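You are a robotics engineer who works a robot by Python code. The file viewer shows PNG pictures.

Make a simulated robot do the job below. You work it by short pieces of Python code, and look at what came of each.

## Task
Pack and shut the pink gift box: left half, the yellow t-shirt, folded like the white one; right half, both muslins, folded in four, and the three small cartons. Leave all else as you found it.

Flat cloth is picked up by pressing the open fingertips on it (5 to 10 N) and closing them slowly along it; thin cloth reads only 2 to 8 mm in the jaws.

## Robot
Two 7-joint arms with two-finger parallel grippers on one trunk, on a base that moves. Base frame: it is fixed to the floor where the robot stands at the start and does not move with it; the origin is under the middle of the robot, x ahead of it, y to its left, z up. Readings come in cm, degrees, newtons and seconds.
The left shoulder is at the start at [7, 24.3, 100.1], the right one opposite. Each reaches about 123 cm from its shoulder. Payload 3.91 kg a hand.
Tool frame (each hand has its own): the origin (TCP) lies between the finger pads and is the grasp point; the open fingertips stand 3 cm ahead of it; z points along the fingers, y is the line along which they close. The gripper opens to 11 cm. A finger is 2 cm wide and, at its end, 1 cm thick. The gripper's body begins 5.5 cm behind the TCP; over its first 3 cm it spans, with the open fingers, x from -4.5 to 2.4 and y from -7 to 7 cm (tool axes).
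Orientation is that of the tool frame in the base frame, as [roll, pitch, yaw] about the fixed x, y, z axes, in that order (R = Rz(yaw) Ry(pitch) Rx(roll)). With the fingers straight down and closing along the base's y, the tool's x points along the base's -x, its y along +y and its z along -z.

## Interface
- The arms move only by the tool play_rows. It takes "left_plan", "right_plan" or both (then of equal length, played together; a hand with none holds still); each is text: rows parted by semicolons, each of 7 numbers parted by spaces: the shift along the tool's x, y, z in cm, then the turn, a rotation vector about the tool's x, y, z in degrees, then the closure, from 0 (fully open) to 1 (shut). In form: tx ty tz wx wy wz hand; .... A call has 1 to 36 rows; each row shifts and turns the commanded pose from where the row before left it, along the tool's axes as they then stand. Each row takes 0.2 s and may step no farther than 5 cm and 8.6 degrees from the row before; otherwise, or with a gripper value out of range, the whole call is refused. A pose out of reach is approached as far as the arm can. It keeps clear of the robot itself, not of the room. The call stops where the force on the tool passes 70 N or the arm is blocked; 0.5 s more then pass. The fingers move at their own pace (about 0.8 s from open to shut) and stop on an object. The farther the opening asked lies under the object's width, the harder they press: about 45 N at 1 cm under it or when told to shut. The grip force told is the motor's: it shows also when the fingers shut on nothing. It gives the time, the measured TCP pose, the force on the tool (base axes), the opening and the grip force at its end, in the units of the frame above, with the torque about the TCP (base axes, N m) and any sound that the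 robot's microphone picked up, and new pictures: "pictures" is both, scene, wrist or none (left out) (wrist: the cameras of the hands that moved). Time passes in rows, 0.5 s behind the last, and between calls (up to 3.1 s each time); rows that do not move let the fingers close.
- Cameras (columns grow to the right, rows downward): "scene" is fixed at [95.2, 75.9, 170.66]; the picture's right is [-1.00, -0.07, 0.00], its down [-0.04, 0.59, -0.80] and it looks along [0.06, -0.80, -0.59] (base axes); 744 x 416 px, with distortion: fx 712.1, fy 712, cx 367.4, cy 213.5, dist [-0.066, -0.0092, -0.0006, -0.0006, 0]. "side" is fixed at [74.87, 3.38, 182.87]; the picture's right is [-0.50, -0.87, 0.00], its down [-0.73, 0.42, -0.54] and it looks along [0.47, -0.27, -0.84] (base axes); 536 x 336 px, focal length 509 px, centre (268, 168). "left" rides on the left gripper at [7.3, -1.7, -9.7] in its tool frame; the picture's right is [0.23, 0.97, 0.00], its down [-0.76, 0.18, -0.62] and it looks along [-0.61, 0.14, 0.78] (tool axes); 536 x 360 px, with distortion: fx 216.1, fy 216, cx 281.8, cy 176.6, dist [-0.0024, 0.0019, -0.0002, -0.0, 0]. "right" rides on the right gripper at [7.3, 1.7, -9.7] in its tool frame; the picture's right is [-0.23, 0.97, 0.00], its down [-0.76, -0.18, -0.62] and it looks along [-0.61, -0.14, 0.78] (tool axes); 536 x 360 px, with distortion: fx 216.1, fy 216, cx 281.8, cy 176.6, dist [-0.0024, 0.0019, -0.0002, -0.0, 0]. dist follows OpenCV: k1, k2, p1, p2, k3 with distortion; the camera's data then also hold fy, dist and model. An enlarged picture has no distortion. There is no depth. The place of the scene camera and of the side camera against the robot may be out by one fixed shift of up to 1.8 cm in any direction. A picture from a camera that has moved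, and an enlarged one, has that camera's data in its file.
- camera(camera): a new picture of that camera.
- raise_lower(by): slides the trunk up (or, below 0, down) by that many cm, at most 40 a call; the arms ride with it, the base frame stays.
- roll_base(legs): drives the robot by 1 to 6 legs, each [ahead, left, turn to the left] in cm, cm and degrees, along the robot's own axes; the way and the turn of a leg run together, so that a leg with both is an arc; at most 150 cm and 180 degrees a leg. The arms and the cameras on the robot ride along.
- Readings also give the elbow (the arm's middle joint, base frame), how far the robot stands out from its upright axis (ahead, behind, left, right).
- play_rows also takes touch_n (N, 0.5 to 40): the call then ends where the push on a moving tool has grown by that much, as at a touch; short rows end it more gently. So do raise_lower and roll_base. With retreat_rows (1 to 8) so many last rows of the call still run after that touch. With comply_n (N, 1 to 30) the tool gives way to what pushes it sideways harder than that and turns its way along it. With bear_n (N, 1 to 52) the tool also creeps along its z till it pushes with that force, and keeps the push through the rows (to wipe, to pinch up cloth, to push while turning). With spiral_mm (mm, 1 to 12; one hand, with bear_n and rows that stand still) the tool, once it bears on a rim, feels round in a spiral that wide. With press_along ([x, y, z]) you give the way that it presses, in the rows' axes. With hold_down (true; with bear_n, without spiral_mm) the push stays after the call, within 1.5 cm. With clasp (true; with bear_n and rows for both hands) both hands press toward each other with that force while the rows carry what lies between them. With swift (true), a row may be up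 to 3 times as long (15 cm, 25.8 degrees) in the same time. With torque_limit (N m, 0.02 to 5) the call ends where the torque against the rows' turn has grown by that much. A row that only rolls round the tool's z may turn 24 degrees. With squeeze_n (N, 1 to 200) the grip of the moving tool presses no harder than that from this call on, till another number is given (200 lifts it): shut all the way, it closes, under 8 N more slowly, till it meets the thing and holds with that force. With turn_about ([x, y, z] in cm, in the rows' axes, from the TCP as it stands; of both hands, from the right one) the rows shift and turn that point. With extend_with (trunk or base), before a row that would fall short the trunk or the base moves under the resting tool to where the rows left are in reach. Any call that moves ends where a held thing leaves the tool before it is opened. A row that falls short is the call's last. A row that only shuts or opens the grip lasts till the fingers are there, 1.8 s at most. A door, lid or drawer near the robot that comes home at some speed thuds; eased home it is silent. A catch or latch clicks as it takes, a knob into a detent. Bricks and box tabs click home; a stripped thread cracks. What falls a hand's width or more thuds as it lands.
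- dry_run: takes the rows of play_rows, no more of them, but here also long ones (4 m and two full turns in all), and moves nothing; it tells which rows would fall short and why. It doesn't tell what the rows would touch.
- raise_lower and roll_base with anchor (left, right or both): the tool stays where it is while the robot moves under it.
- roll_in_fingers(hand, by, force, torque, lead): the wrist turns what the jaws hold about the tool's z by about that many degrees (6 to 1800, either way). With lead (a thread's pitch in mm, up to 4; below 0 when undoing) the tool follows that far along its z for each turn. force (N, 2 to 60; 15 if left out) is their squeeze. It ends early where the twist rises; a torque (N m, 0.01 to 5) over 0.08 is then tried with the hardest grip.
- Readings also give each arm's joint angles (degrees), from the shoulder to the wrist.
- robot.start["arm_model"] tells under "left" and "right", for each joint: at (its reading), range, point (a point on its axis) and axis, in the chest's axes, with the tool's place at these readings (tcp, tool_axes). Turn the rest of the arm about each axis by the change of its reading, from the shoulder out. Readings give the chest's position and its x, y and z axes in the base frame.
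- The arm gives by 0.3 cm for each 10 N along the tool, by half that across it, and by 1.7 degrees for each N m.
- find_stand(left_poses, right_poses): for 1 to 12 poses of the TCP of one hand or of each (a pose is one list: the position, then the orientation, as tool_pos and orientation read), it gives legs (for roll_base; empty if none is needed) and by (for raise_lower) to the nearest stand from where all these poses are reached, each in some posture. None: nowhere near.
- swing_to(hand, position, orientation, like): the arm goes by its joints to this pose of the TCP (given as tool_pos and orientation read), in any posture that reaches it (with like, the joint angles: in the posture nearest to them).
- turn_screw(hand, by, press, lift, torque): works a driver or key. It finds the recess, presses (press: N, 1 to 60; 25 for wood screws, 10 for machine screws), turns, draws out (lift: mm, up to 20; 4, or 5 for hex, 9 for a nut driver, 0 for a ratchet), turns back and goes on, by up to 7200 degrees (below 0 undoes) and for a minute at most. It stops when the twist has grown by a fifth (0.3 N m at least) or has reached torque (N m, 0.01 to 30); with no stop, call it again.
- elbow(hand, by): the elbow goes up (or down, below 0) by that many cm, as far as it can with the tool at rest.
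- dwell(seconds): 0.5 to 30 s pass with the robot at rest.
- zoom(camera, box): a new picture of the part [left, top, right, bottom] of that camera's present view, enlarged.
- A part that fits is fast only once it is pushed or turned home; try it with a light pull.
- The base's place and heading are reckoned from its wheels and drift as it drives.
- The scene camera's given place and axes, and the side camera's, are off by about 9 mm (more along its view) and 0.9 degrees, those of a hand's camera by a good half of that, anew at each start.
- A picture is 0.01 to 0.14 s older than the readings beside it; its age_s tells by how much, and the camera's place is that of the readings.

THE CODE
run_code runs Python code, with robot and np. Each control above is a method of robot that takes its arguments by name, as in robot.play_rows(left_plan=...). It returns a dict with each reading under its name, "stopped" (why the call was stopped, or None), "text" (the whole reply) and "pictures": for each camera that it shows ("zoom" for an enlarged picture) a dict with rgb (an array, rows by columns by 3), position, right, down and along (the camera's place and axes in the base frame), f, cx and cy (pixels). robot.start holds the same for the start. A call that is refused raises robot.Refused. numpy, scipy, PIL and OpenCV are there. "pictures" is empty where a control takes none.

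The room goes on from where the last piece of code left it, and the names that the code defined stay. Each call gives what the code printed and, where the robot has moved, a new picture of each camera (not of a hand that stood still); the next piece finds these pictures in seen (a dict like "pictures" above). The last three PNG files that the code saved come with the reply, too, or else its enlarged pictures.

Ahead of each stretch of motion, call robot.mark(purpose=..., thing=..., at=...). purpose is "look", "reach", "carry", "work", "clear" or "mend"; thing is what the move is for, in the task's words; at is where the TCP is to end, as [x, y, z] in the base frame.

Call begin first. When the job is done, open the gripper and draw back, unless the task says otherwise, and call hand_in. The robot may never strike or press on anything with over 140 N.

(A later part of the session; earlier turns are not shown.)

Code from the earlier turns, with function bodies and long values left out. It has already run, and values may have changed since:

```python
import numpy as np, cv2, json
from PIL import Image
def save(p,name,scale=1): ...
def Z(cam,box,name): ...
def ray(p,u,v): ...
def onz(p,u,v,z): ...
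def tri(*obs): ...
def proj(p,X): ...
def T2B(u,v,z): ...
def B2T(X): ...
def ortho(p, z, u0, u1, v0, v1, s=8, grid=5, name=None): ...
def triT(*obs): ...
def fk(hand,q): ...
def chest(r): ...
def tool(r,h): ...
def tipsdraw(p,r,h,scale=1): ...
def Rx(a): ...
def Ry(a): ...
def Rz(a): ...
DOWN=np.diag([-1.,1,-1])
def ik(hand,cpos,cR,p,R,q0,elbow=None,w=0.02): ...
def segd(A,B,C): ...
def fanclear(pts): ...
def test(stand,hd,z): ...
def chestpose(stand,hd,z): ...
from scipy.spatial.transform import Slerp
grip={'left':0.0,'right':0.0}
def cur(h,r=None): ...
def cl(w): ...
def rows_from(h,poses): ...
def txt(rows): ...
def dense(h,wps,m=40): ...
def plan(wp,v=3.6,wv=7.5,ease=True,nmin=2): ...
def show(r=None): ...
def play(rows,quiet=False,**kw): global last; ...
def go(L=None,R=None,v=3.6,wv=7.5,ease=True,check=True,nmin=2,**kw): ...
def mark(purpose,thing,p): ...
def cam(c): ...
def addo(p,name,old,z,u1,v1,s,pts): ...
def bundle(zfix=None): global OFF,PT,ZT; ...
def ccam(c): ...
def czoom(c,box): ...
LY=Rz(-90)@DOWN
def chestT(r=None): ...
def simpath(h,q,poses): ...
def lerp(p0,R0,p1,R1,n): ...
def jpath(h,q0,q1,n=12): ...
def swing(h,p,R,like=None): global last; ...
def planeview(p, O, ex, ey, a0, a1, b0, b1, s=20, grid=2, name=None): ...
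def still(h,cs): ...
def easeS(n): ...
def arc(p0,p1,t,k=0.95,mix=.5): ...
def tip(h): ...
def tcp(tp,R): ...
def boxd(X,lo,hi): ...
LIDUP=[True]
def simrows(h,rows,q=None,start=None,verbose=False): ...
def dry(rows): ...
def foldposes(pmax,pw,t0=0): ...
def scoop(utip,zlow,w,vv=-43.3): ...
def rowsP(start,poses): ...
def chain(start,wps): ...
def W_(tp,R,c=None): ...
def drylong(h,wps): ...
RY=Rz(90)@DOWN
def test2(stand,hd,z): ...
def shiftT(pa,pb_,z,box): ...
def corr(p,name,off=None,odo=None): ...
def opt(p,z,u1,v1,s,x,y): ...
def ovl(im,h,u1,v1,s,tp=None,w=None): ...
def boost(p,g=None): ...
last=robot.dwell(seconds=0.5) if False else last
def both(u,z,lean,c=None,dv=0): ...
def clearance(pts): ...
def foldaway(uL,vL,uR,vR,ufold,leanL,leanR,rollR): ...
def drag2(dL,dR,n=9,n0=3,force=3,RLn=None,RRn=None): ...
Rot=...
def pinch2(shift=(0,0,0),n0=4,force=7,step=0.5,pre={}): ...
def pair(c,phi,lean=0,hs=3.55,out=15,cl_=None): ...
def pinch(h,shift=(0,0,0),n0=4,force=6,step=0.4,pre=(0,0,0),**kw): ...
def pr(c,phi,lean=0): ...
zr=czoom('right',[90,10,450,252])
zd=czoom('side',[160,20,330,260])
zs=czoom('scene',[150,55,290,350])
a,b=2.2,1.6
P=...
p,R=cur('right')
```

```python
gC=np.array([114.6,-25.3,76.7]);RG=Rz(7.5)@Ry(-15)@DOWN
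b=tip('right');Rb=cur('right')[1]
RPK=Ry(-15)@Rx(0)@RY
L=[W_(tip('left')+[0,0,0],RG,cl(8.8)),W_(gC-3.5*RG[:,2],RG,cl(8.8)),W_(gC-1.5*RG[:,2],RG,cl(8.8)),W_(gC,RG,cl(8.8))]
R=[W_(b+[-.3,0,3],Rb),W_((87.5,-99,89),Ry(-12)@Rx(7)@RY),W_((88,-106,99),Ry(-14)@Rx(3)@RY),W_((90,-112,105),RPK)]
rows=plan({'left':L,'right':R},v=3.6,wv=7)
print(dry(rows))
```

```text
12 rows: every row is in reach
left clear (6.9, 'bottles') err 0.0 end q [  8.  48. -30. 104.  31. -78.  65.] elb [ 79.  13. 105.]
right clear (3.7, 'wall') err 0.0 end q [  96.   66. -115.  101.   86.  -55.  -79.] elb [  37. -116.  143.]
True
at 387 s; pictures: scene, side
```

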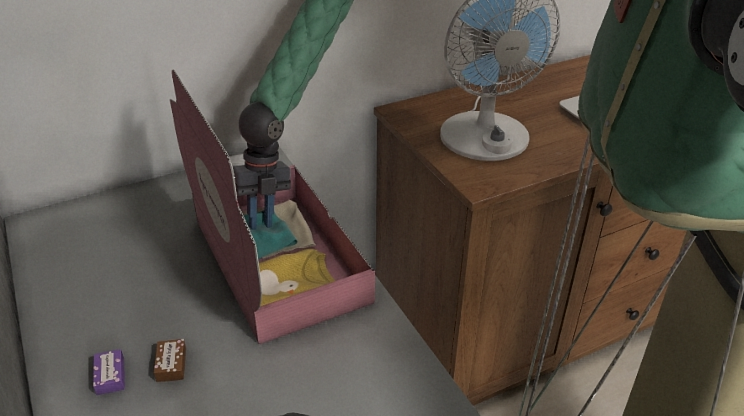

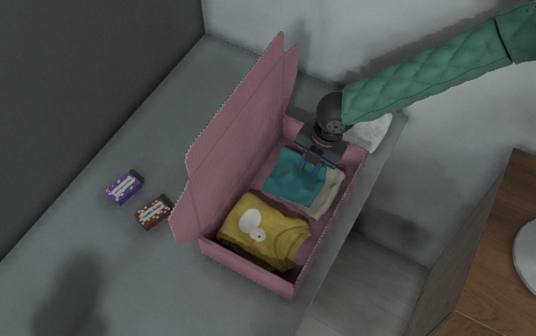

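```python
mark('reach','green carton',L[-1][0])
play(rows,quiet=True)
play(still('left',[cl(5.8)]),squeeze_n=12)
```

```text
left uvz [113.77 -25.32  79.56] z [ 0.25  0.04 -0.97] x [-0.96 -0.12 -0.26] F [ 0.1 -0.3  0. ] w 6.96 gf 10.2 elb [ 78.  14. 105.] q [  7.  48. -30. 105.  31. -78.  65.]
right uvz [  89.17 -111.85  107.97] z [ 0.26 -0.   -0.97] x [-0. -1.  0.] F [-0.3  0.1  0.1] w 2.19 gf 0.0 elb [  37. -117.  144.] q [  98.   66. -116.  103.   85.  -56.  -77.]
t: 392.0 | left joints allow a turn about the tool's z of: [260.0, -160.0] | stopped: None
at 392 s; pictures: scene, right, left, side
```

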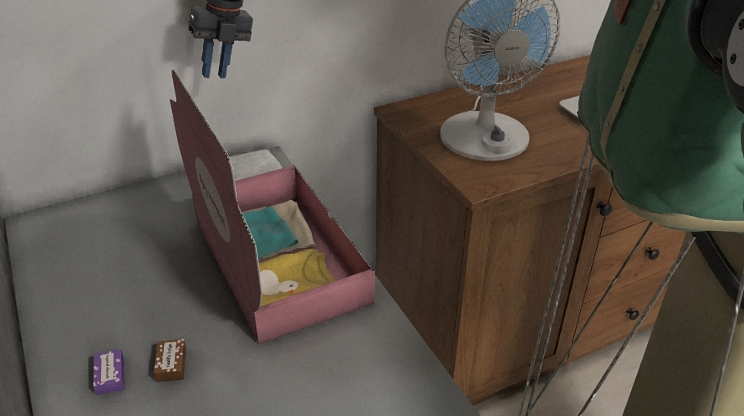

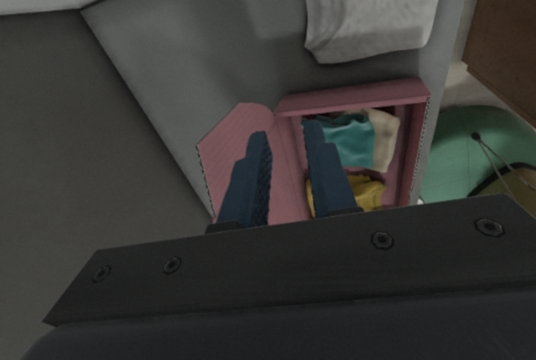

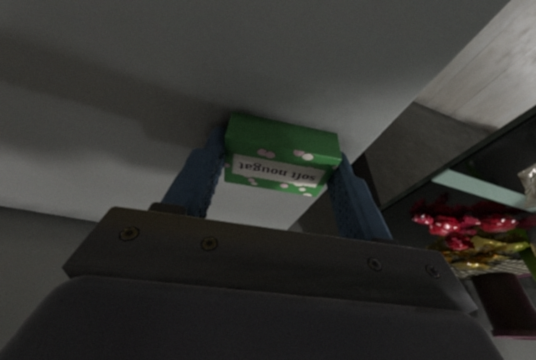

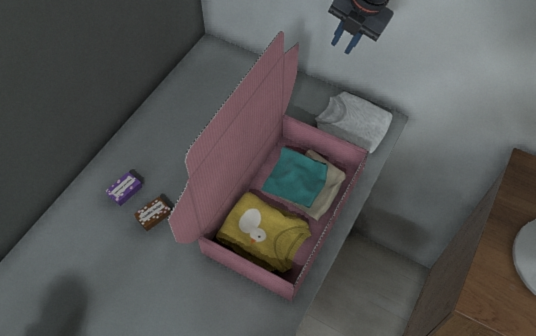

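```python
zd=czoom('side',[250,135,360,230]);save(boost(zd),'a.png',2)
ortho(boost(zd),77.3,76,100,-106,-82,28,grid=2,name='b.png')
RP1=Ry(-15)@DOWN
L=[W_((114,-25.8,80),RG),W_((105,-33,86),Rz(5)@Ry(-15)@DOWN),W_((92,-50,89),Rz(2)@Ry(-15)@DOWN),W_((89,-72,89),RP1),W_((91,-90,87),RP1),W_((93.3,-94.2,83.5),RP1),W_((93.6,-94.2,79.8),RP1)]
rows=plan({'left':L},v=4.4,wv=7);print(dry(rows))
```

```text
23 rows: every row is in reach
left clear (6.1, 'lid') err 0.0 end q [ 36. -12. -57.  64.   9. -92.  80.] elb [ 79. -45. 101.]
True
at 392 s; pictures: scene, side, a.png, b.png
```

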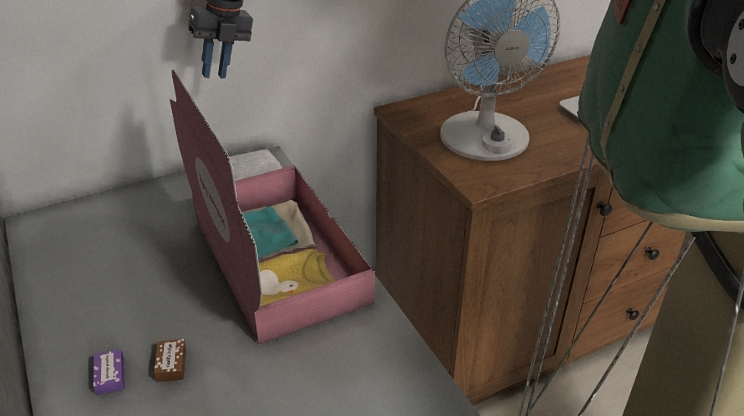

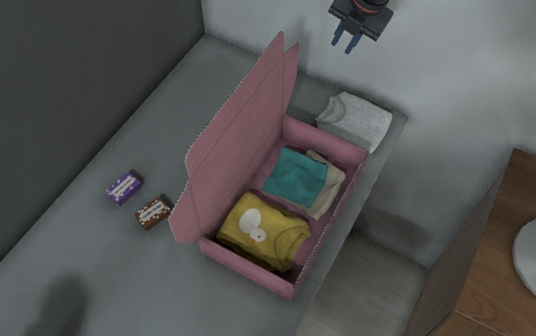

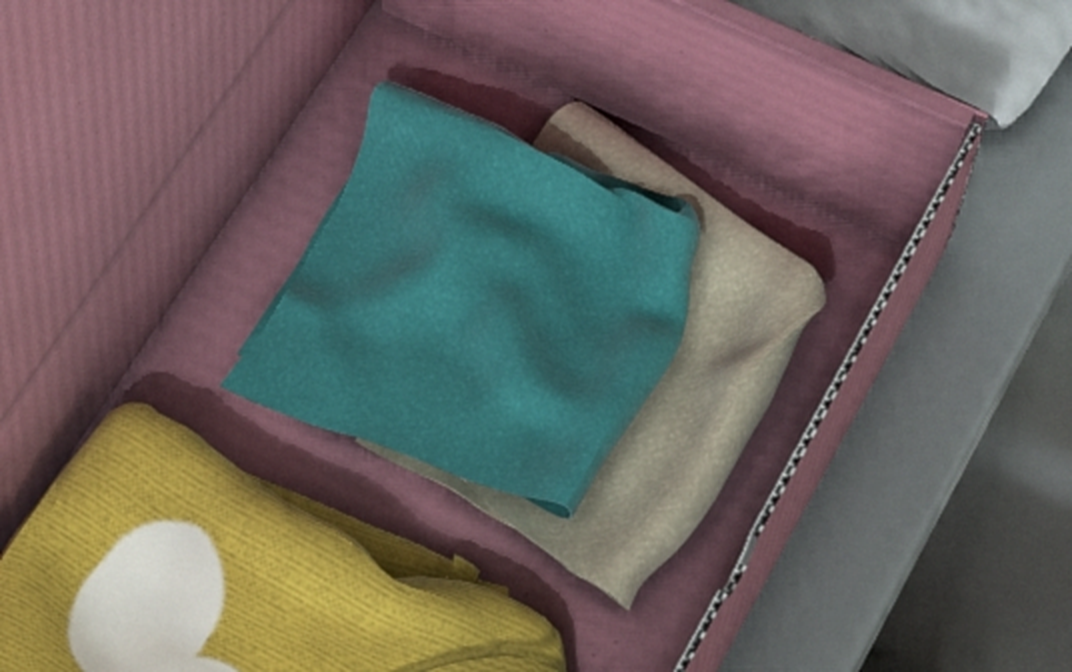

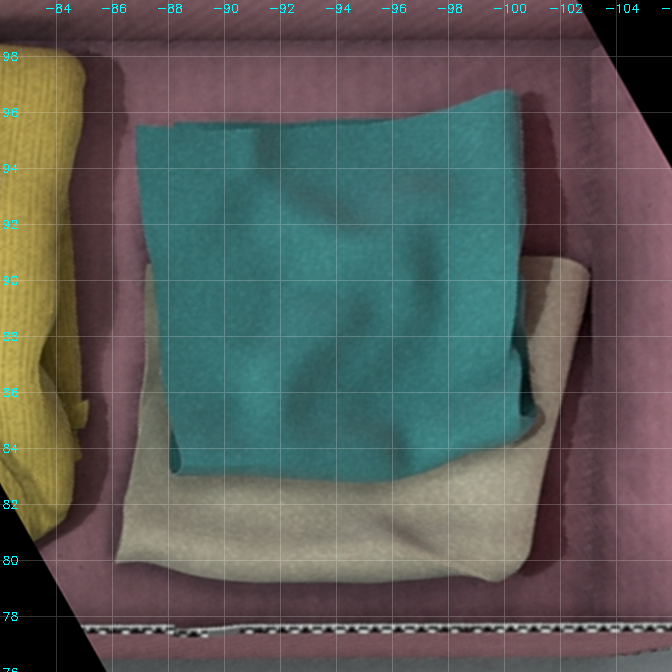

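```python
mark('carry','green carton',tcp((93.6,-94.2,77.6),RP1))
play(rows,quiet=True);print(last['stopped'],last['left_width'])
def lower(h,z,step=.5,tn=2.5):
    p,R=cur(h);dz=z-tip(h)[2];n=int(np.ceil(abs(dz)/step))
    return play({h:rows_from(h,[(p+[0,0,dz*k/n],R,grip[h]) for k in range(1,n+1)])},touch_n=tn)
lower('left',77.1);print(tip('left'))
save(boost(czoom('left',[150,60,420,240])),'a.png',1.5)
```

```text
None 6.96
left uvz [ 93.09 -94.34  80.33] z [ 0.26 -0.   -0.97] x [-0.97 -0.01 -0.26] F [0.7 0.4 1.8] w 6.96 gf 10.2 elb [ 78. -44. 100.] q [ 35. -11. -57.  64.   9. -90.  81.]
right uvz [  89.18 -111.91  107.92] z [ 0.26 -0.   -0.97] x [-0. -1.  0.] F [-0.1  0.3  0.2] w 2.19 gf 0.1 elb [  37. -117.  144.] q [  98.   66. -116.  103.   84.  -56.  -76.]
t: 399.8 | left joints allow a turn about the tool's z of: [280.0, -10.0] | stopped in row 6 (left hand): the force on the tool changed by as much as was asked; the commanded pose now lies on the row's line, as far along as the tool got | stopped: stopped in row 6 (left hand): the force on the tool changed by as much as was asked; the commanded pose now lies on the row's line, as far along as the tool got
[ 93.85952257 -94.34496842  77.43088942]
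at 400 s; pictures: scene, left, side, a.png
```

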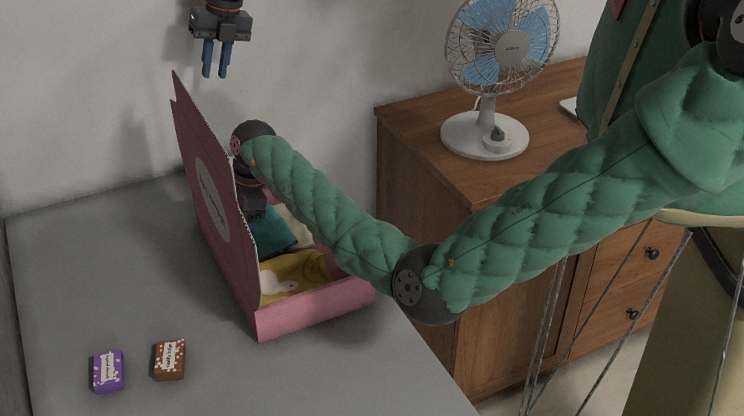

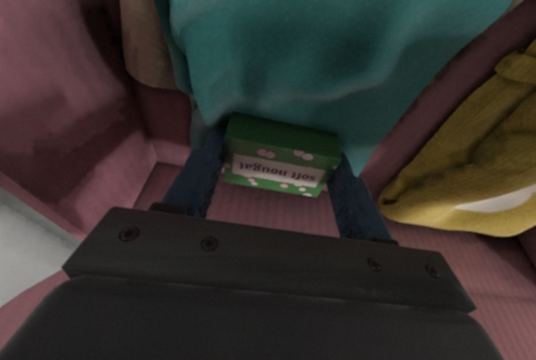

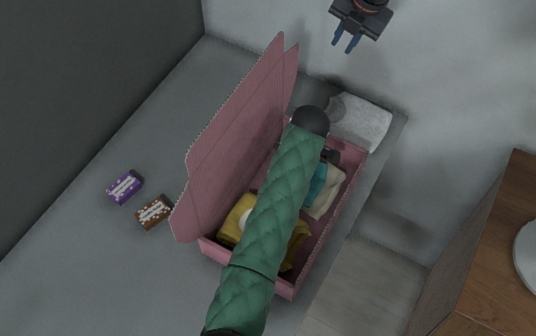

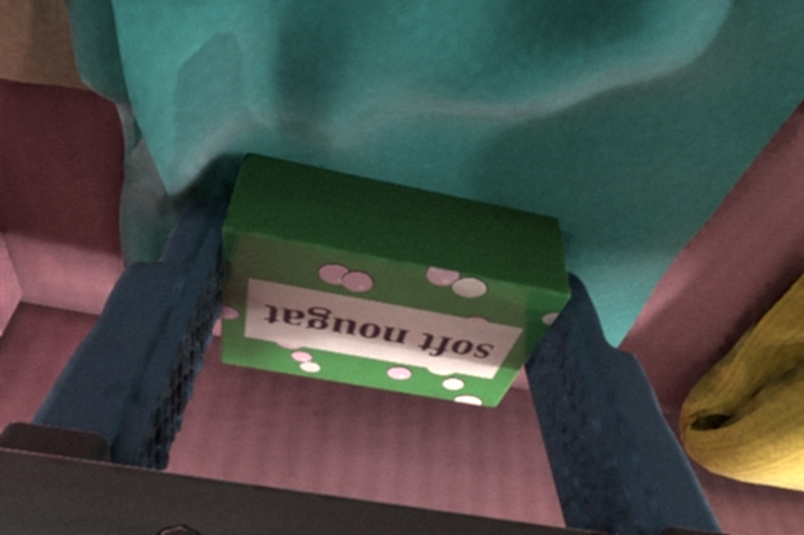

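```python
RPu=Rz(-10.5)@Ry(-12)@DOWN;gP=np.array([124.1,-71.2,76.7]);a=tip('left');c=cl(8.5)
L=[W_(a+[-.3,0,3],RP1,c),W_((91.5,-91,86),RP1,c),W_((89,-72,88.5),RP1,c),W_((92,-53,88.5),Ry(-13)@DOWN,c),W_((106,-49.5,88),Rz(-4)@Ry(-12)@DOWN,c),W_((118.5,-57,86),Rz(-8)@Ry(-12)@DOWN,c),W_((122.3,-68,84),RPu,c),W_(gP-4.5*RPu[:,2],RPu,c)]
rows=plan({'left':L},v=4.5,wv=7)
rows['left']=np.vstack([[[0,0,0,0,0,0,c]]*2,rows['left']])
assert dry(rows)
mark('reach','purple carton',L[-1][0])
play(rows)
zl=czoom('left',[150,20,420,200]);im=ortho(boost(zl),78.4,117,131,-80,-62,40,grid=1);ovl(im,'left',131,-62,40,tp=gP);Image.fromarray(im).save('a.png')
save(boost(czoom('side',[250,135,360,230])),'b.png',1.5)
```

```text
27 rows: every row is in reach
left clear (5.8, 'lid') err 0.0 end q [ 42.  11. -46.  67.  26. -84.  50.] elb [ 92. -28. 104.]
left uvz [122.63 -70.86  84.17] z [ 0.21 -0.04 -0.98] x [-0.96  0.18 -0.21] F [ 0.3 -0.2  0.6] w 8.55 gf 0.0 elb [ 92. -27. 103.] q [ 41.  11. -46.  69.  25. -86.  50.]
right uvz [  89.15 -111.86  107.97] z [ 0.26 -0.   -0.97] x [-0. -1.  0.] F [-0.2  0.3  0.3] w 2.19 gf 0.2 elb [  36. -117.  144.] q [  98.   66. -116.  103.   84.  -56.  -76.]
t: 405.9 | left joints allow a turn about the tool's z of: [240.0, -140.0] | stopped: None
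at 406 s; pictures: scene, left, side, a.png, b.png
```

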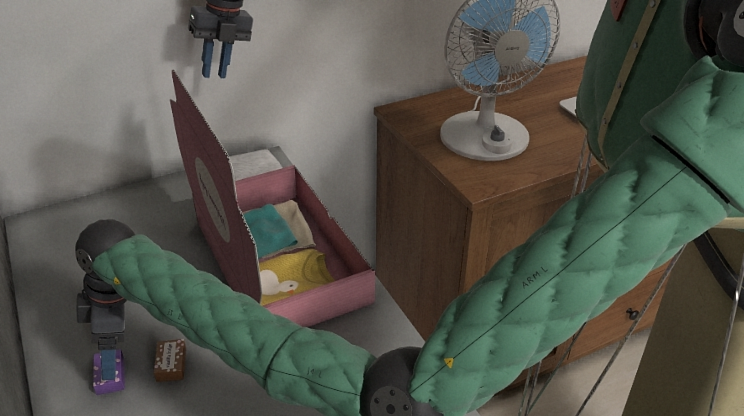

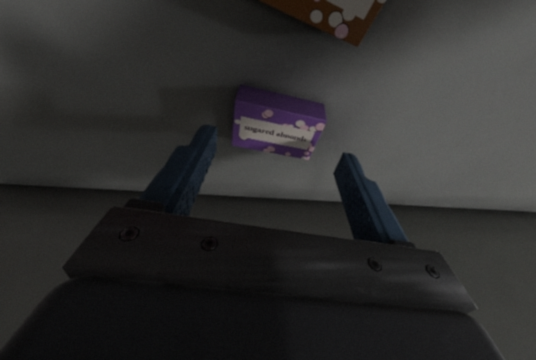

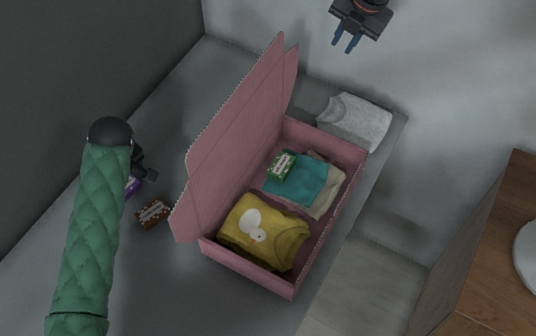

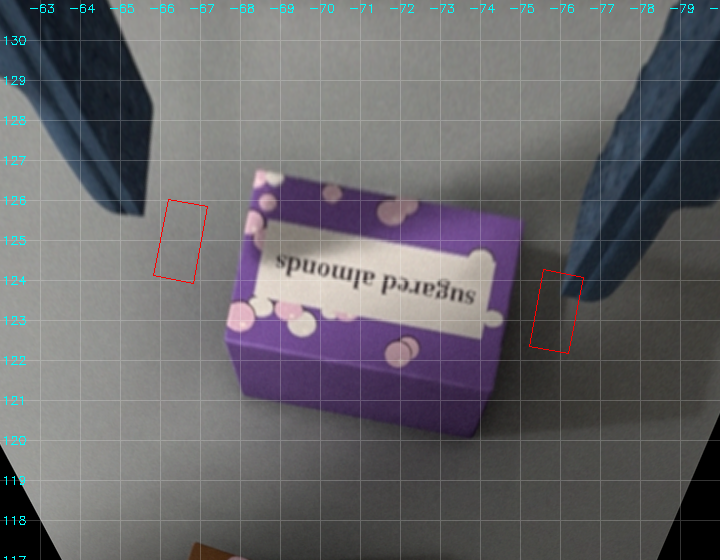

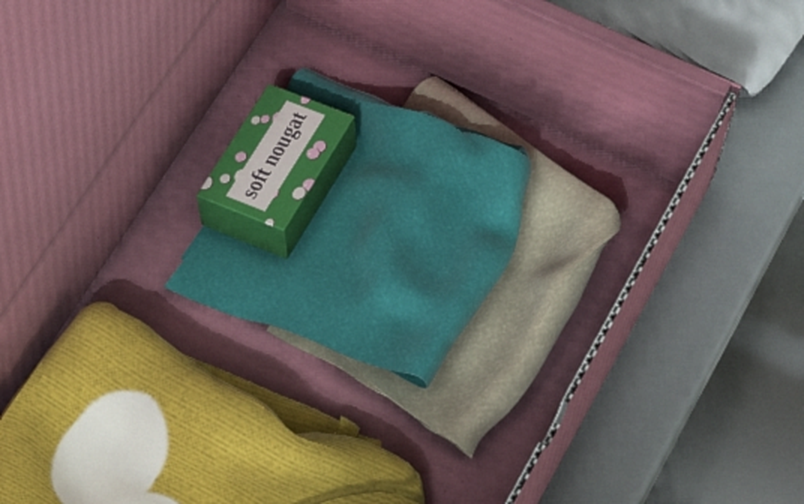

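```python
gP=np.array([124.05,-71.33,76.7]);RPu=Rz(-10)@Ry(-12)@DOWN
mark('reach','purple carton',tcp(gP,RPu))
go(L=[W_(gP,RPu,cl(8.5))],v=2.0,quiet=True)
play(still('left',[cl(5.8)]),squeeze_n=12)
assert 6.6<last['left_width']<7.2
RP2=Ry(-12)@DOWN
L=[W_((123.5,-70.5,81),RPu),W_((119,-59,85.5),Rz(-8)@RP2),W_((106,-49.8,88),Rz(-4)@RP2),W_((92,-53,89),RP2),W_((88,-72,89),RP2),W_((88,-90,87),RP2),W_((88.6,-94.2,83.5),RP2),W_((88.7,-94.2,79.8),RP2)]
rows=plan({'left':L},v=4.5,wv=7);assert dry(rows)
mark('carry','purple carton',tcp((88.7,-94.2,77.8),RP2))
play(rows,quiet=True);print(last['stopped'],last['left_width'])
lower('left',77.2);print(tip('left'))
save(boost(czoom('left',[150,60,420,240])),'a.png',1.5)
```

```text
5 rows: every row is in reach
left clear (6.0, 'lid') err 0.0 end q [ 41.   9. -46.  61.  25. -80.  49.] elb [ 91. -29. 103.]
left uvz [123.38 -71.26  79.67] z [ 0.2  -0.03 -0.98] x [-0.96  0.17 -0.21] F [-0.3 -0.2  2. ] w 6.96 gf 9.1 elb [ 91. -28. 103.] q [ 41.  10. -47.  63.  25. -80.  50.]
right uvz [  89.18 -111.89  107.94] z [ 0.26 -0.   -0.97] x [-0. -1.  0.] F [-0.2  0.3  0.4] w 2.19 gf 0.1 elb [  36. -117.  144.] q [  98.   66. -116.  103.   84.  -56.  -76.]
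t: 409.0 | left joints allow a turn about the tool's z of: [240.0, -140.0] | stopped: None
25 rows: every row is in reach
left clear (6.2, 'lid') err 0.0 end q [ 33. -12. -57.  68.  10. -94.  82.] elb [ 76. -45. 100.]
None 6.96
left uvz [ 88.19 -94.29  80.55] z [ 0.2   0.   -0.98] x [-0.98 -0.01 -0.2 ] F [0.1 0.3 0.7] w 6.96 gf 9.0 elb [ 76. -44.  99.] q [ 33. -12. -58.  67.  10. -93.  82.]
right uvz [  89.19 -111.92  107.91] z [ 0.26 -0.   -0.97] x [-0. -1.  0.] F [0.  0.4 0.3] w 2.19 gf 0.0 elb [  37. -117.  144.] q [  98.   66. -116.  103.   84.  -56.  -76.]
t: 416.4 | left joints allow a turn about the tool's z of: [280.0, 0.0] | stopped in row 6 (left hand): the force on the tool changed by as much as was asked; the commanded pose now lies on the row's line, as far along as the tool got | stopped: stopped in row 6 (left hand): the force on the tool changed by as much as was asked; the commanded pose now lies on the row's line, as far along as the tool got
[ 88.80702395 -94.28763762  77.61339783]
at 417 s; pictures: scene, left, side, a.png
```

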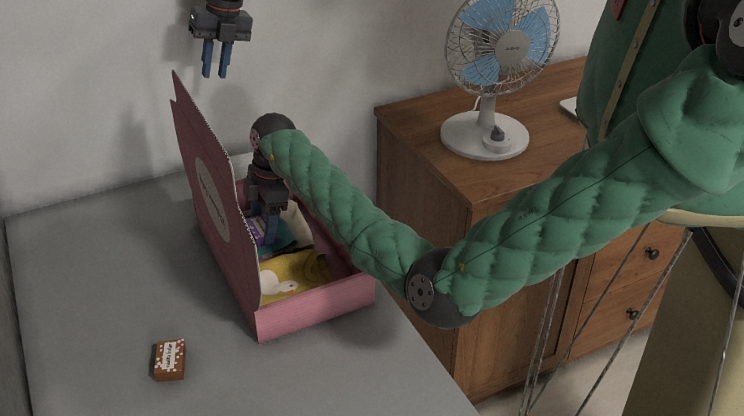

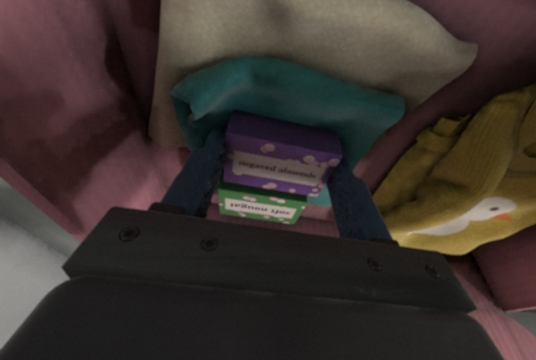

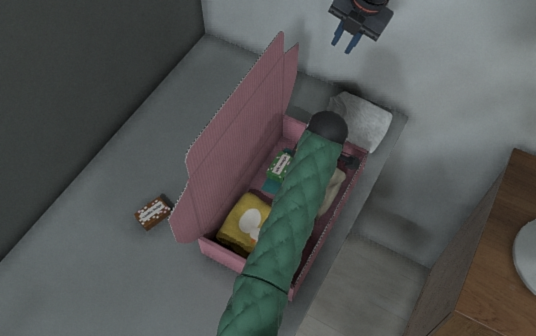

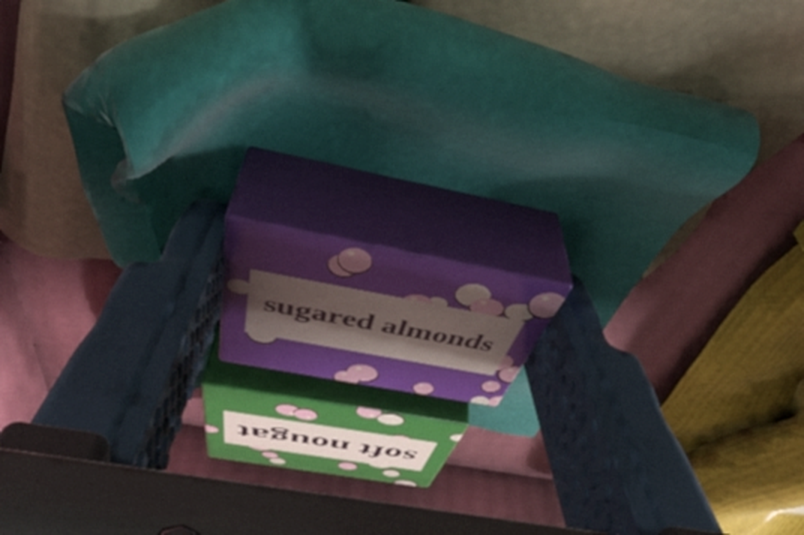

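```python
gB=np.array([114.1,-69.15,76.7]);a=tip('left');c=cl(8.5)
for lean in(6,10,14):
    RB=Rz(-17.5)@Ry(-lean)@DOWN
    L=[W_(a+[-.3,0,3],RP2,c),W_((88,-90,86),Ry(-14)@DOWN,c),W_((88,-72,88.5),Ry(-14)@DOWN,c),W_((92,-53,88),Ry(-13)@DOWN,c),W_((104,-49.5,87),Rz(-7)@Ry(-lean)@DOWN,c),W_((112.5,-55,85),Rz(-14)@Ry(-lean)@DOWN,c),W_((113.6,-66,83),RB,c),W_(gB-4.5*RB[:,2],RB,c)]
    rows=plan({'left':L+[W_(gB,RB,c)]},v=4.5,wv=7);print(lean);dry(rows)
print([ (j['range']) for j in robot.start['arm_model']['left']['joints']] if 'joints' in robot.start['arm_model']['left'] else robot.start['arm_model']['left'].keys())
```

```text
6
23 rows: every row is in reach
left clear (2.6, 'lid') err 0.0 end q [ 36.  13. -48.  75.  30. -88.  48.] elb [ 89. -24. 100.]
10
23 rows: every row is in reach
left clear (1.6, 'lid') err 0.0 end q [ 35.  14. -49.  77.  27. -85.  49.] elb [ 89. -23. 100.]
TOO NEAR
14
23 rows: every row is in reach
left clear (0.5, 'lid') err 0.0 end q [ 34.  15. -50.  79.  24. -83.  51.] elb [ 88. -22.  99.]
TOO NEAR
dict_keys(['at', 'range', 'point', 'axis', 'slides', 'tcp', 'tool_axes'])
at 417 s; pictures: scene, side
```

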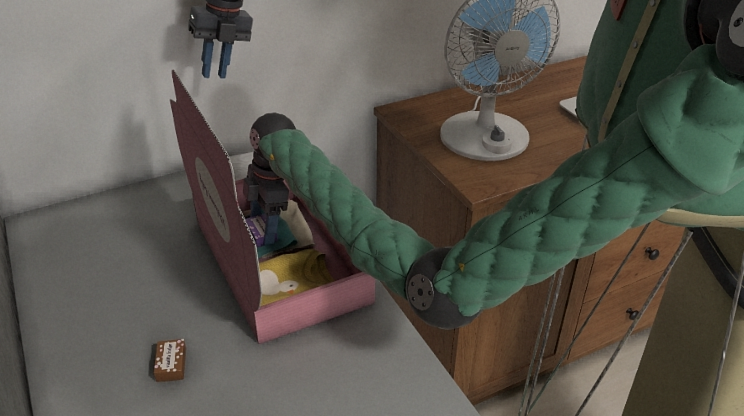

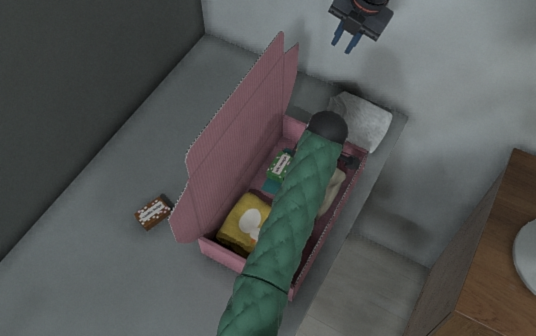

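```python
print(robot.start['arm_model']['left']['range'],robot.start['arm_model']['right']['range'])
for lean in(0,3):
    RB=Rz(-17.5)@Ry(-lean)@DOWN;RP3=Ry(-lean-3)@DOWN
    L=[W_(a+[-.3,0,3],RP2,c),W_((88,-90,86),Ry(-14)@DOWN,c),W_((88,-72,88.5),Ry(-14)@DOWN,c),W_((92,-53,88),Ry(-10)@DOWN,c),W_((104,-49.5,87),Rz(-7)@Ry(-lean-3)@DOWN,c),W_((112.5,-55,85),Rz(-14)@Ry(-lean)@DOWN,c),W_((113.6,-66,83),RB,c),W_(gB-4.5*RB[:,2],RB,c)]
    rows=plan({'left':L+[W_(gB,RB,c)]},v=4.5,wv=7);print(lean);dry(rows)
    rows=plan({'left':[W_((83.7,-94.3,86),RP3),W_((83.7,-94.3,77.7),RP3)]},v=4.5,wv=7);dry(rows)
```

```text
[[-66.0, 170.0], [-23.0, 147.0], [-147.0, 147.0], [2.0, 144.0], [-164.0, 164.0], [-115.0, 115.0], [-172.0, 172.0]] [[-66.0, 170.0], [-23.0, 147.0], [-147.0, 147.0], [2.0, 144.0], [-164.0, 164.0], [-115.0, 115.0], [-172.0, 172.0]]
0
24 rows: every row is in reach
left clear (3.6, 'lid') err 0.0 end q [ 37.  12. -47.  71.  34. -91.  45.] elb [ 89. -26. 101.]
6 rows: every row is in reach
left clear (10.0, 'box') err 0.0 end q [ 30. -14. -55.  67.  15. -95.  81.] elb [ 74. -45.  98.]
3
23 rows: every row is in reach
left clear (3.1, 'lid') err 0.0 end q [ 36.  13. -48.  73.  32. -89.  46.] elb [ 89. -25. 100.]
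7 rows: every row is in reach
left clear (9.9, 'box') err 0.0 end q [ 30. -13. -57.  68.  13. -95.  82.] elb [ 74. -45.  98.]
at 417 s; pictures: scene, side
```

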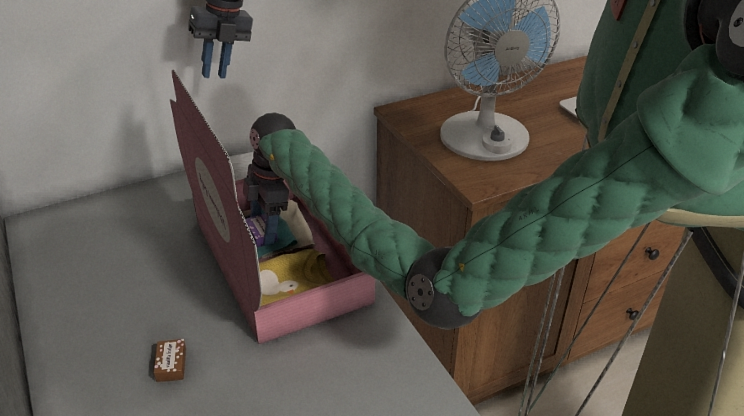

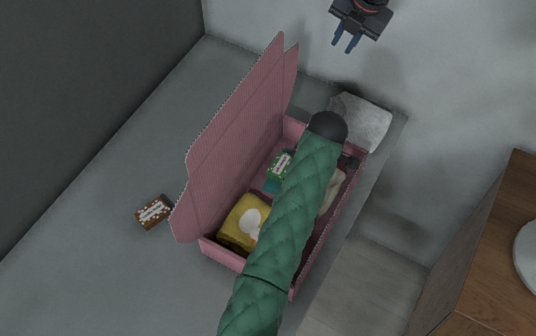

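```python
RB=Rz(-17.5)@DOWN
L=[W_(a+[-.3,0,3],RP2,c),W_((88,-90,86),Ry(-14)@DOWN,c),W_((88,-72,88.5),Ry(-14)@DOWN,c),W_((92,-53,88),Ry(-10)@DOWN,c),W_((104,-49.5,87),Rz(-7)@Ry(-3)@DOWN,c),W_((112.8,-55,85),Rz(-14)@DOWN,c),W_((114.3,-66,83),RB,c),W_(gB-4.3*RB[:,2],RB,c)]
rows=plan({'left':L},v=4.4,wv=7)
rows['left']=np.vstack([[[0,0,0,0,0,0,c]]*2,rows['left']])
assert dry(rows)
mark('reach','brown carton',L[-1][0])
play(rows)
zl=czoom('left',[150,20,420,200]);im=ortho(boost(zl),78.4,107,121,-78,-60,40,grid=1);ovl(im,'left',121,-60,40,tp=gB);Image.fromarray(im).save('a.png')
save(boost(czoom('side',[250,135,360,230])),'b.png',1.5)
```

```text
25 rows: every row is in reach
left clear (3.9, 'lid') err 0.0 end q [ 38.  13. -46.  75.  35. -95.  46.] elb [ 90. -25. 102.]
left uvz [114.12 -69.13  83.93] z [ 0.01 -0.   -1.  ] x [-0.95  0.3  -0.01] F [ 0.3 -0.2  0.1] w 8.46 gf 0.1 elb [ 90. -24. 101.] q [ 37.  13. -46.  77.  34. -96.  47.]
right uvz [  89.14 -111.86  107.99] z [ 0.26 -0.   -0.97] x [-0. -1.  0.] F [-0.4  0.3  0.3] w 2.19 gf 0.0 elb [  36. -117.  144.] q [  98.   66. -116.  103.   84.  -56.  -76.]
t: 422.2 | left joints allow a turn about the tool's z of: [230.0, -150.0] | stopped: None
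at 422 s; pictures: scene, left, side, a.png, b.png
```

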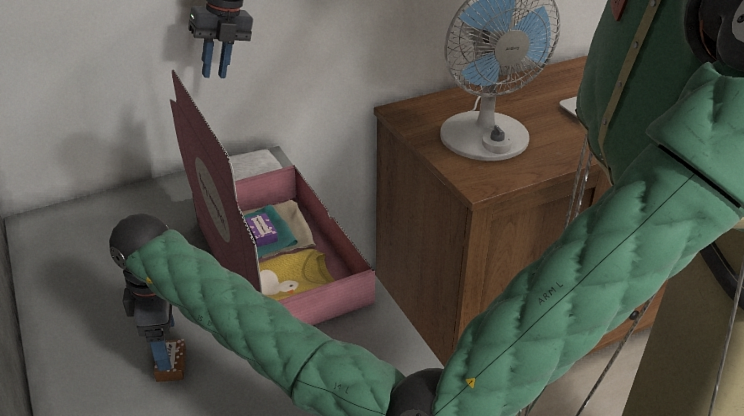

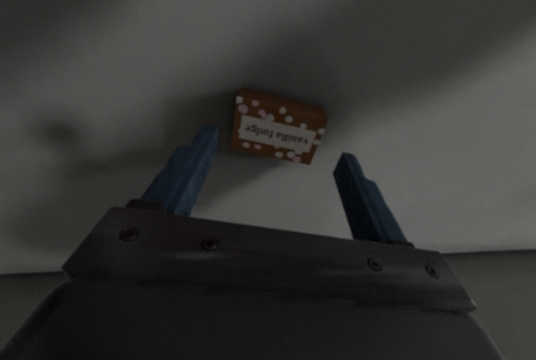

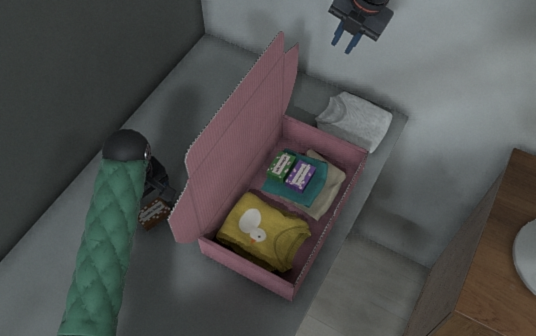

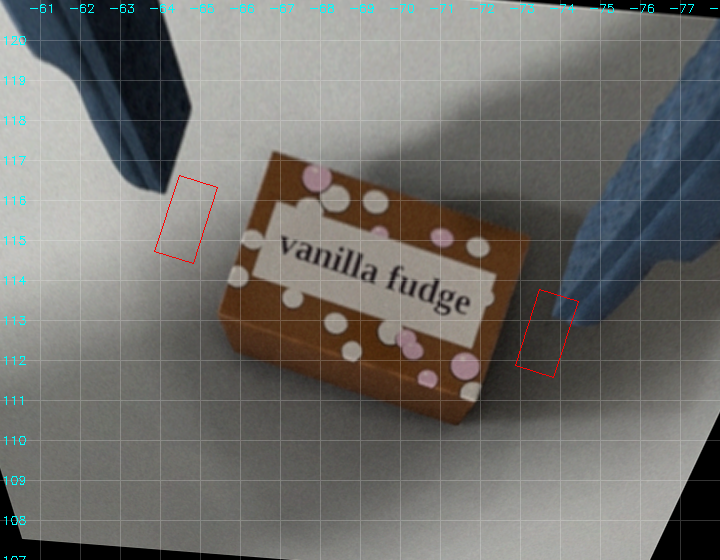

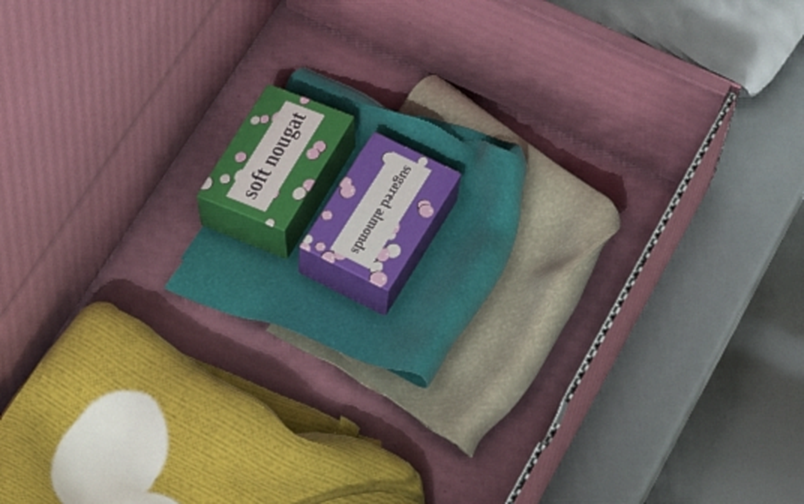

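```python
gB=np.array([114.1,-69.33,76.7]);RB=Rz(-18)@DOWN
mark('reach','brown carton',tcp(gB,RB))
go(L=[W_(gB,RB,cl(8.5))],v=2.0,quiet=True)
play(still('left',[cl(5.8)]),squeeze_n=12)
assert 6.6<last['left_width']<7.2
RP3=Ry(-2)@DOWN
L=[W_((114.3,-68,80.5),RB),W_((113.5,-56,84.5),Rz(-14)@DOWN),W_((104,-49.5,87.5),Rz(-7)@Ry(-3)@DOWN),W_((91,-53,89),Ry(-8)@DOWN),W_((85,-72,89),Ry(-8)@DOWN),W_((83.8,-90,87),Ry(-5)@DOWN),W_((83.7,-94.2,83.5),RP3),W_((83.75,-94.2,80),RP3)]
rows=plan({'left':L},v=4.5,wv=7);assert dry(rows)
mark('carry','brown carton',tcp((83.75,-94.2,77.8),RP3))
play(rows,quiet=True);print(last['stopped'],last['left_width'])
lower('left',77.2);print(tip('left'))
save(boost(czoom('left',[150,60,420,240])),'a.png',1.5)
```

```text
5 rows: every row is in reach
left clear (3.6, 'lid') err 0.0 end q [ 37.  12. -47.  71.  33. -91.  45.] elb [ 89. -26. 101.]
left uvz [114.12 -69.34  79.7 ] z [-0.01 -0.   -1.  ] x [-0.95  0.31  0.01] F [-0.2 -0.3  1.5] w 6.96 gf 12.1 elb [ 89. -25. 101.] q [ 37.  12. -47.  73.  34. -92.  46.]
right uvz [  89.15 -111.89  107.96] z [ 0.26 -0.   -0.97] x [-0. -1.  0.] F [-0.4  0.3  0.1] w 2.19 gf 0.0 elb [  36. -117.  144.] q [  98.   66. -116.  103.   84.  -56.  -77.]
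t: 425.1 | left joints allow a turn about the tool's z of: [230.0, -150.0] | stopped: None
23 rows: every row is in reach
left clear (4.1, 'lid') err 0.0 end q [ 31. -13. -55.  69.  17. -97.  81.] elb [ 75. -45.  99.]
None 6.96
left uvz [ 83.56 -94.14  80.46] z [ 0.04  0.   -1.  ] x [-1.   -0.   -0.04] F [ 0.5 -0.2  0.3] w 6.96 gf 11.7 elb [ 76. -44.  99.] q [ 32. -12. -59.  69.  19. -95.  84.]
right uvz [  89.18 -111.91  107.92] z [ 0.26 -0.   -0.97] x [-0. -1.  0.] F [-0.   0.1  0.4] w 2.19 gf 0.1 elb [  37. -117.  144.] q [  98.   66. -116.  103.   84.  -56.  -76.]
t: 432.1 | left joints allow a turn about the tool's z of: [280.0, 0.0] | stopped in row 6 (left hand): the force on the tool changed by as much as was asked; the commanded pose now lies on the row's line, as far along as the tool got | stopped: stopped in row 6 (left hand): the force on the tool changed by as much as was asked; the commanded pose now lies on the row's line, as far along as the tool got
[ 83.67319331 -94.13167177  77.46222951]
at 432 s; pictures: scene, left, side, a.png
```

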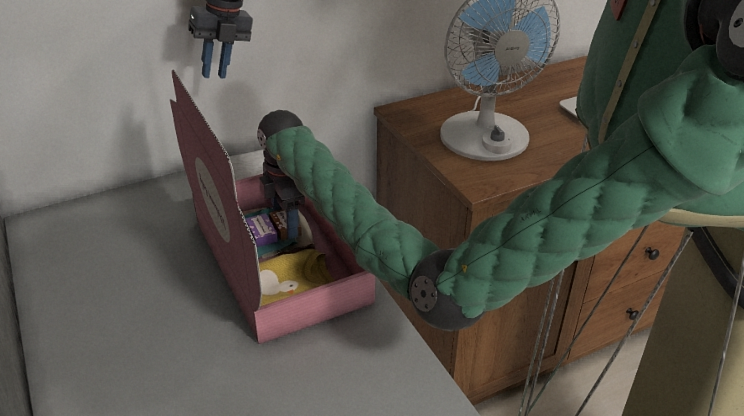

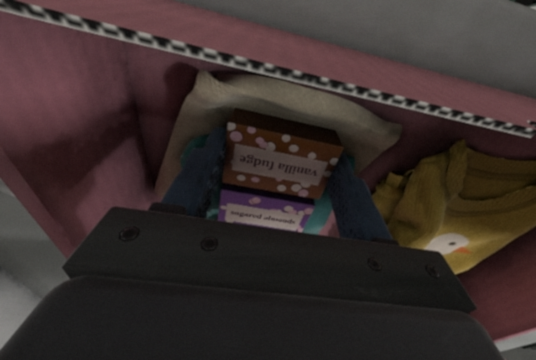

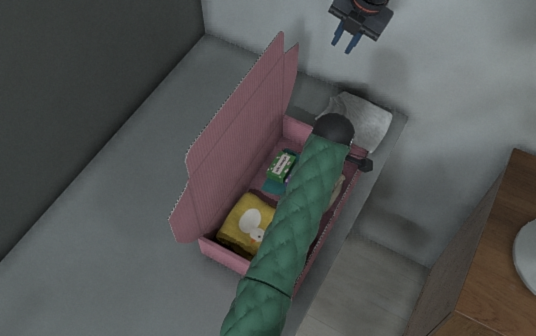

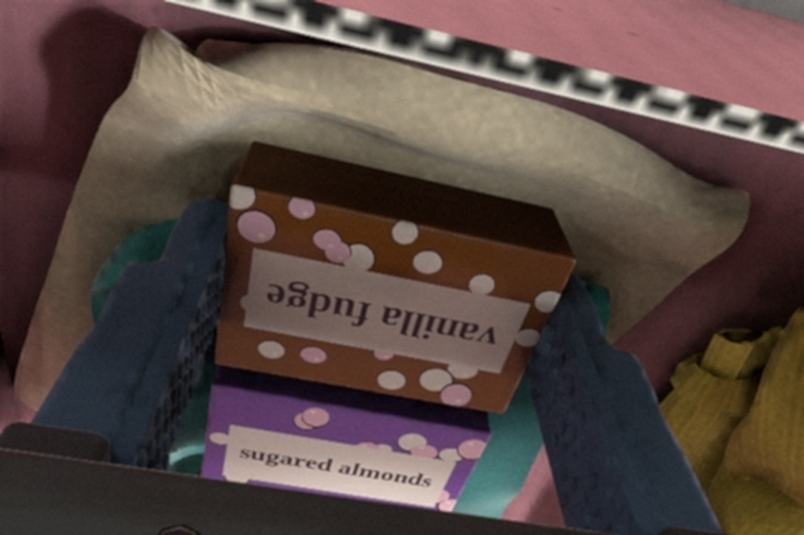

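```python
HU,HZ=99.15,83.2;CV={'left':-68.4,'right':-103.6}
def lidax(al):
    a=np.radians(al);return np.array([-np.cos(a),0,np.sin(a)]),np.array([-np.sin(a),0,-np.cos(a)])
def wingpose(h,al,ph,lam,l=16.5,r=5.0):
    e,n=lidax(al);s=1 if h=='left' else -1;p=np.radians(ph);la=np.radians(lam)
    d=np.array([0,s,0])*np.cos(p)+n*np.sin(p)
    z=-e*np.cos(la)-d*np.sin(la);x=d*np.cos(la)-e*np.sin(la)
    R=np.c_[x,np.cross(z,x),z]
    return np.array([HU,CV[h],HZ])+l*e+r*d,R
print(np.round(wingpose('left',90,0,0)[1]-LY,3).any(),np.round(wingpose('right',90,90,0)[1]-DOWN,3).any())
```

```text
False False
at 432 s; pictures: none, as the robot has not moved
```

```python
def simposes(h,poses,q=None,show_every=1,n=4):
    cp,cR=chestT();q=np.array(last[h+'_joint angles'] if q is None else q,float)
    p0,R0=cur(h) if simposes.start.get(h) is None else simposes.start[h]
    for k,(tp,R) in enumerate(poses):
        p1=tcp(tp,R);sl=Slerp([0,1],Rot.from_matrix([R0,R]));w=(1e9,'');me=0
        m=max(n,int(np.linalg.norm(p1-p0)/4),int(np.degrees(Rot.from_matrix(R0.T@R).magnitude())/8))
        for f in np.linspace(0,1,m+1)[1:]:
            q,e,pts=ik(h,cp,cR,p0+(p1-p0)*f,sl(f).as_matrix(),q);w=min(w,clearance(pts));me=max(me,e)
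        if k%show_every==0 or k==len(poses)-1: print(h[0],k,np.round(tp,1),'q',q.round(),'err',round(me,2),'elb',pts[3].round(),'wr',pts[5].round(),w)
        p0,R0=p1,R
    return q
simposes.start={}
for h in('left','right'):
    t0,R0=wingpose(h,90,0,15)
    pre=[(np.array([83.7,-90,88]),Ry(-5)@DOWN),(np.array([88,-70,103]),Rz(-50)@DOWN)] if h=='left' else []
    seq=pre+[(t0-7*R0[:,2],R0),(t0,R0)]+[wingpose(h,90,ph,15+10*ph/97) for ph in(30,60,97)]+[wingpose(h,al,97,25) for al in(75,60,45,30)]
    LIDUP[0]=False;simposes(h,seq);LIDUP[0]=True
```

```text
l 0 [ 83.7 -90.   88. ] q [  33.   -8.  -58.   84.   19. -107.   86.] err 0.0 elb [ 78. -41.  99.] wr [ 82. -90. 110.] (11.3, 'box')
l 1 [ 88 -70 103] q [  45.   16.  -61.  114.   52. -115.   52.] err 0.0 elb [ 95. -24. 106.] wr [ 88. -70. 125.] (15.9, 'table')
l 2 [ 99.2 -61.6 106.5] q [ 47.  35. -56. 119.  61. -95.   3.] err 0.0 elb [ 99.  -8. 112.] wr [ 99. -56. 128.] (6.9, 'bottles')
l 3 [ 99.2 -63.4  99.7] q [ 44.  33. -59. 115.  56. -90.   1.] err 0.0 elb [ 97.  -9. 110.] wr [ 99. -58. 121.] (6.6, 'bottles')
l 4 [ 96.6 -64.1  99.7] q [ 39.  30. -57. 120.  42. -95.  32.] err 0.0 elb [ 94. -10. 106.] wr [ 93. -58. 121.] (6.8, 'bottles')
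l 5 [ 94.8 -65.9  99.7] q [  35.   23.  -56.  120.   26. -105.   59.] err 0.0 elb [ 90. -16. 101.] wr [ 88. -62. 120.] (9.6, 'bottles')
l 6 [ 94.2 -69.   99.7] q [  47.   19.  -71.  113.   28. -115.  105.] err 0.0 elb [ 96. -23. 108.] wr [ 85. -70. 120.] (16.5, 'bottles')
l 7 [ 90.1 -69.   97.9] q [  59.   17.  -93.  116.   25. -115.  123.] err 0.0 elb [101. -27. 115.] wr [ 76. -70. 115.] (17.2, 'bottles')
l 8 [ 86.6 -69.   95. ] q [  76.    5. -120.  114.   33. -115.  149.] err 0.0 elb [103. -39. 127.] wr [ 69. -70. 108.] (20.6, 'box')
l 9 [ 84.  -69.   91.4] q [  84.  -13. -140.  108.   45. -115.  171.] err 0.0 elb [ 95. -54. 134.] wr [ 63. -70.  99.] (15.5, 'box')
l 10 [ 82.4 -69.   87.2] q [  81.  -20. -147.   99.   47. -115.  172.] err 5.02 elb [ 90. -59. 131.] wr [ 62. -72.  92.] (11.3, 'dresser')
r 0 [  99.2 -110.4  106.5] q [  93.   50. -111.   79.  111.  -72.  -92.] err 0.0 elb [  51. -115.  143.] wr [  99. -116.  128.] (3.1, 'wall')
r 1 [  99.2 -108.6   99.7] q [  89.   49. -112.   79.  110.  -67.  -92.] err 0.0 elb [  53. -114.  140.] wr [  99. -114.  121.] (5.6, 'wall')
r 2 [  96.6 -107.9   99.7] q [  90.   55. -114.   87.  108.  -57.  -61.] err 0.0 elb [  47. -116.  140.] wr [  93. -114.  121.] (4.3, 'wall')
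r 3 [  94.8 -106.1   99.7] q [  93.   59. -118.   97.   97.  -45.  -22.] err 0.0 elb [  43. -117.  142.] wr [  88. -110.  120.] (3.4, 'wall')
r 4 [  94.2 -103.    99.7] q [  91.   60. -116.  108.   64.  -45.   41.] err 0.0 elb [  42. -117.  141.] wr [  85. -102.  120.] (3.3, 'wall')
r 5 [  90.1 -103.    97.9] q [  82.   69. -112.  114.   39.  -33.   56.] err 0.0 elb [  34. -117.  137.] wr [  76. -102.  115.] (2.9, 'wall')
r 6 [  86.6 -103.    95. ] q [ 61.  74. -98. 115.  -1. -24.  84.] err 0.0 elb [  27. -116.  132.] wr [  69. -102.  108.] (-1.7, 'fan')
r 7 [  84.  -103.    91.4] q [ 35.  73. -79. 111. -54. -25. 128.] err 0.0 elb [  24. -114.  127.] wr [  63. -102.   99.] (-5.8, 'fan')
r 8 [  82.4 -103.    87.2] q [ 28.  69. -79. 103. -89. -40. 157.] err 0.0 elb [  24. -112.  122.] wr [  61. -102.   89.] (-6.5, 'fan')
at 432 s; pictures: none, as the robot has not moved
```

```python
tL,RL0=wingpose('left',90,0,15,r=5.2);tR,RR0=wingpose('right',90,0,15,r=5.2)
a=tip('left');c=cl(8.5);c2=cl(2.4)
L=[W_(a+[0,0,3],RP3,c),W_((84,-91,87),Ry(-3)@Rx(-5)@Rz(-8)@DOWN,c),W_((87,-75,98),Rx(-15)@Rz(-45)@DOWN,c2),W_((93,-62.5,106),Rx(-18)@Rz(-80)@DOWN,c2),W_(tL-6*RL0[:,2],RL0,c2)]
b=tip('right');Rb=cur('right')[1]
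R=[W_(b,Rb,c2),W_(b,Rb,c2),W_(b+[1.5,0,.5],Ry(-12)@Rx(3)@RY,c2),W_((96,-111,106),Ry(-5)@Rx(10)@RY,c2),W_(tR-6*RR0[:,2],RR0,c2)]
rows=plan({'left':L,'right':R},v=4,wv=7)
rows['left']=np.vstack([[[0,0,0,0,0,0,c]]*2,rows['left']]);rows['right']=np.vstack([[[0,0,0,0,0,0,grip['right']]]*2,rows['right']])
assert dry(rows)
mark('reach','pink gift box lid wings',L[-1][0])
play(rows)
zl=czoom('left',[170,20,400,200]);zr=czoom('right',[170,20,400,200]);save(boost(zl),'a.png',1.5);save(boost(zr),'b.png',1.5)
zd=czoom('side',[205,110,375,290]);im=ortho(boost(zd),77,74,102,-108,-64,22,grid=2,name='c.png')
```

```text
19 rows: every row is in reach
left clear (6.6, 'bottles') err 0.0 end q [ 44.  33. -53. 119.  58. -97.   1.] elb [ 97.  -9. 110.]
right clear (2.8, 'wall') err 0.0 end q [  93.   50. -112.   79.  111.  -71.  -93.] elb [  52. -114.  142.]
left uvz [ 99.25 -60.81 108.32] z [ 0.   -0.26 -0.97] x [ 0.    0.97 -0.26] F [ 0.  -0.4  0.2] w 3.87 gf 0.0 elb [ 97.  -8. 110.] q [ 44.  33. -53. 120.  58. -97.   2.]
right uvz [  99.1  -111.07  108.48] z [ 0.    0.26 -0.97] x [-0.   -0.97 -0.26] F [-0.6  0.1  0.5] w 2.49 gf 0.1 elb [  50. -114.  143.] q [  94.   52. -112.   81.  111.  -71.  -92.]
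t: 441.2 | left joints allow a turn about the tool's z of: [180.0, -180.0] | right joints allow a turn about the tool's z of: [270.0, -80.0] | stopped: None
at 442 s; pictures: scene, right, left, side, a.png, b.png, c.png
```

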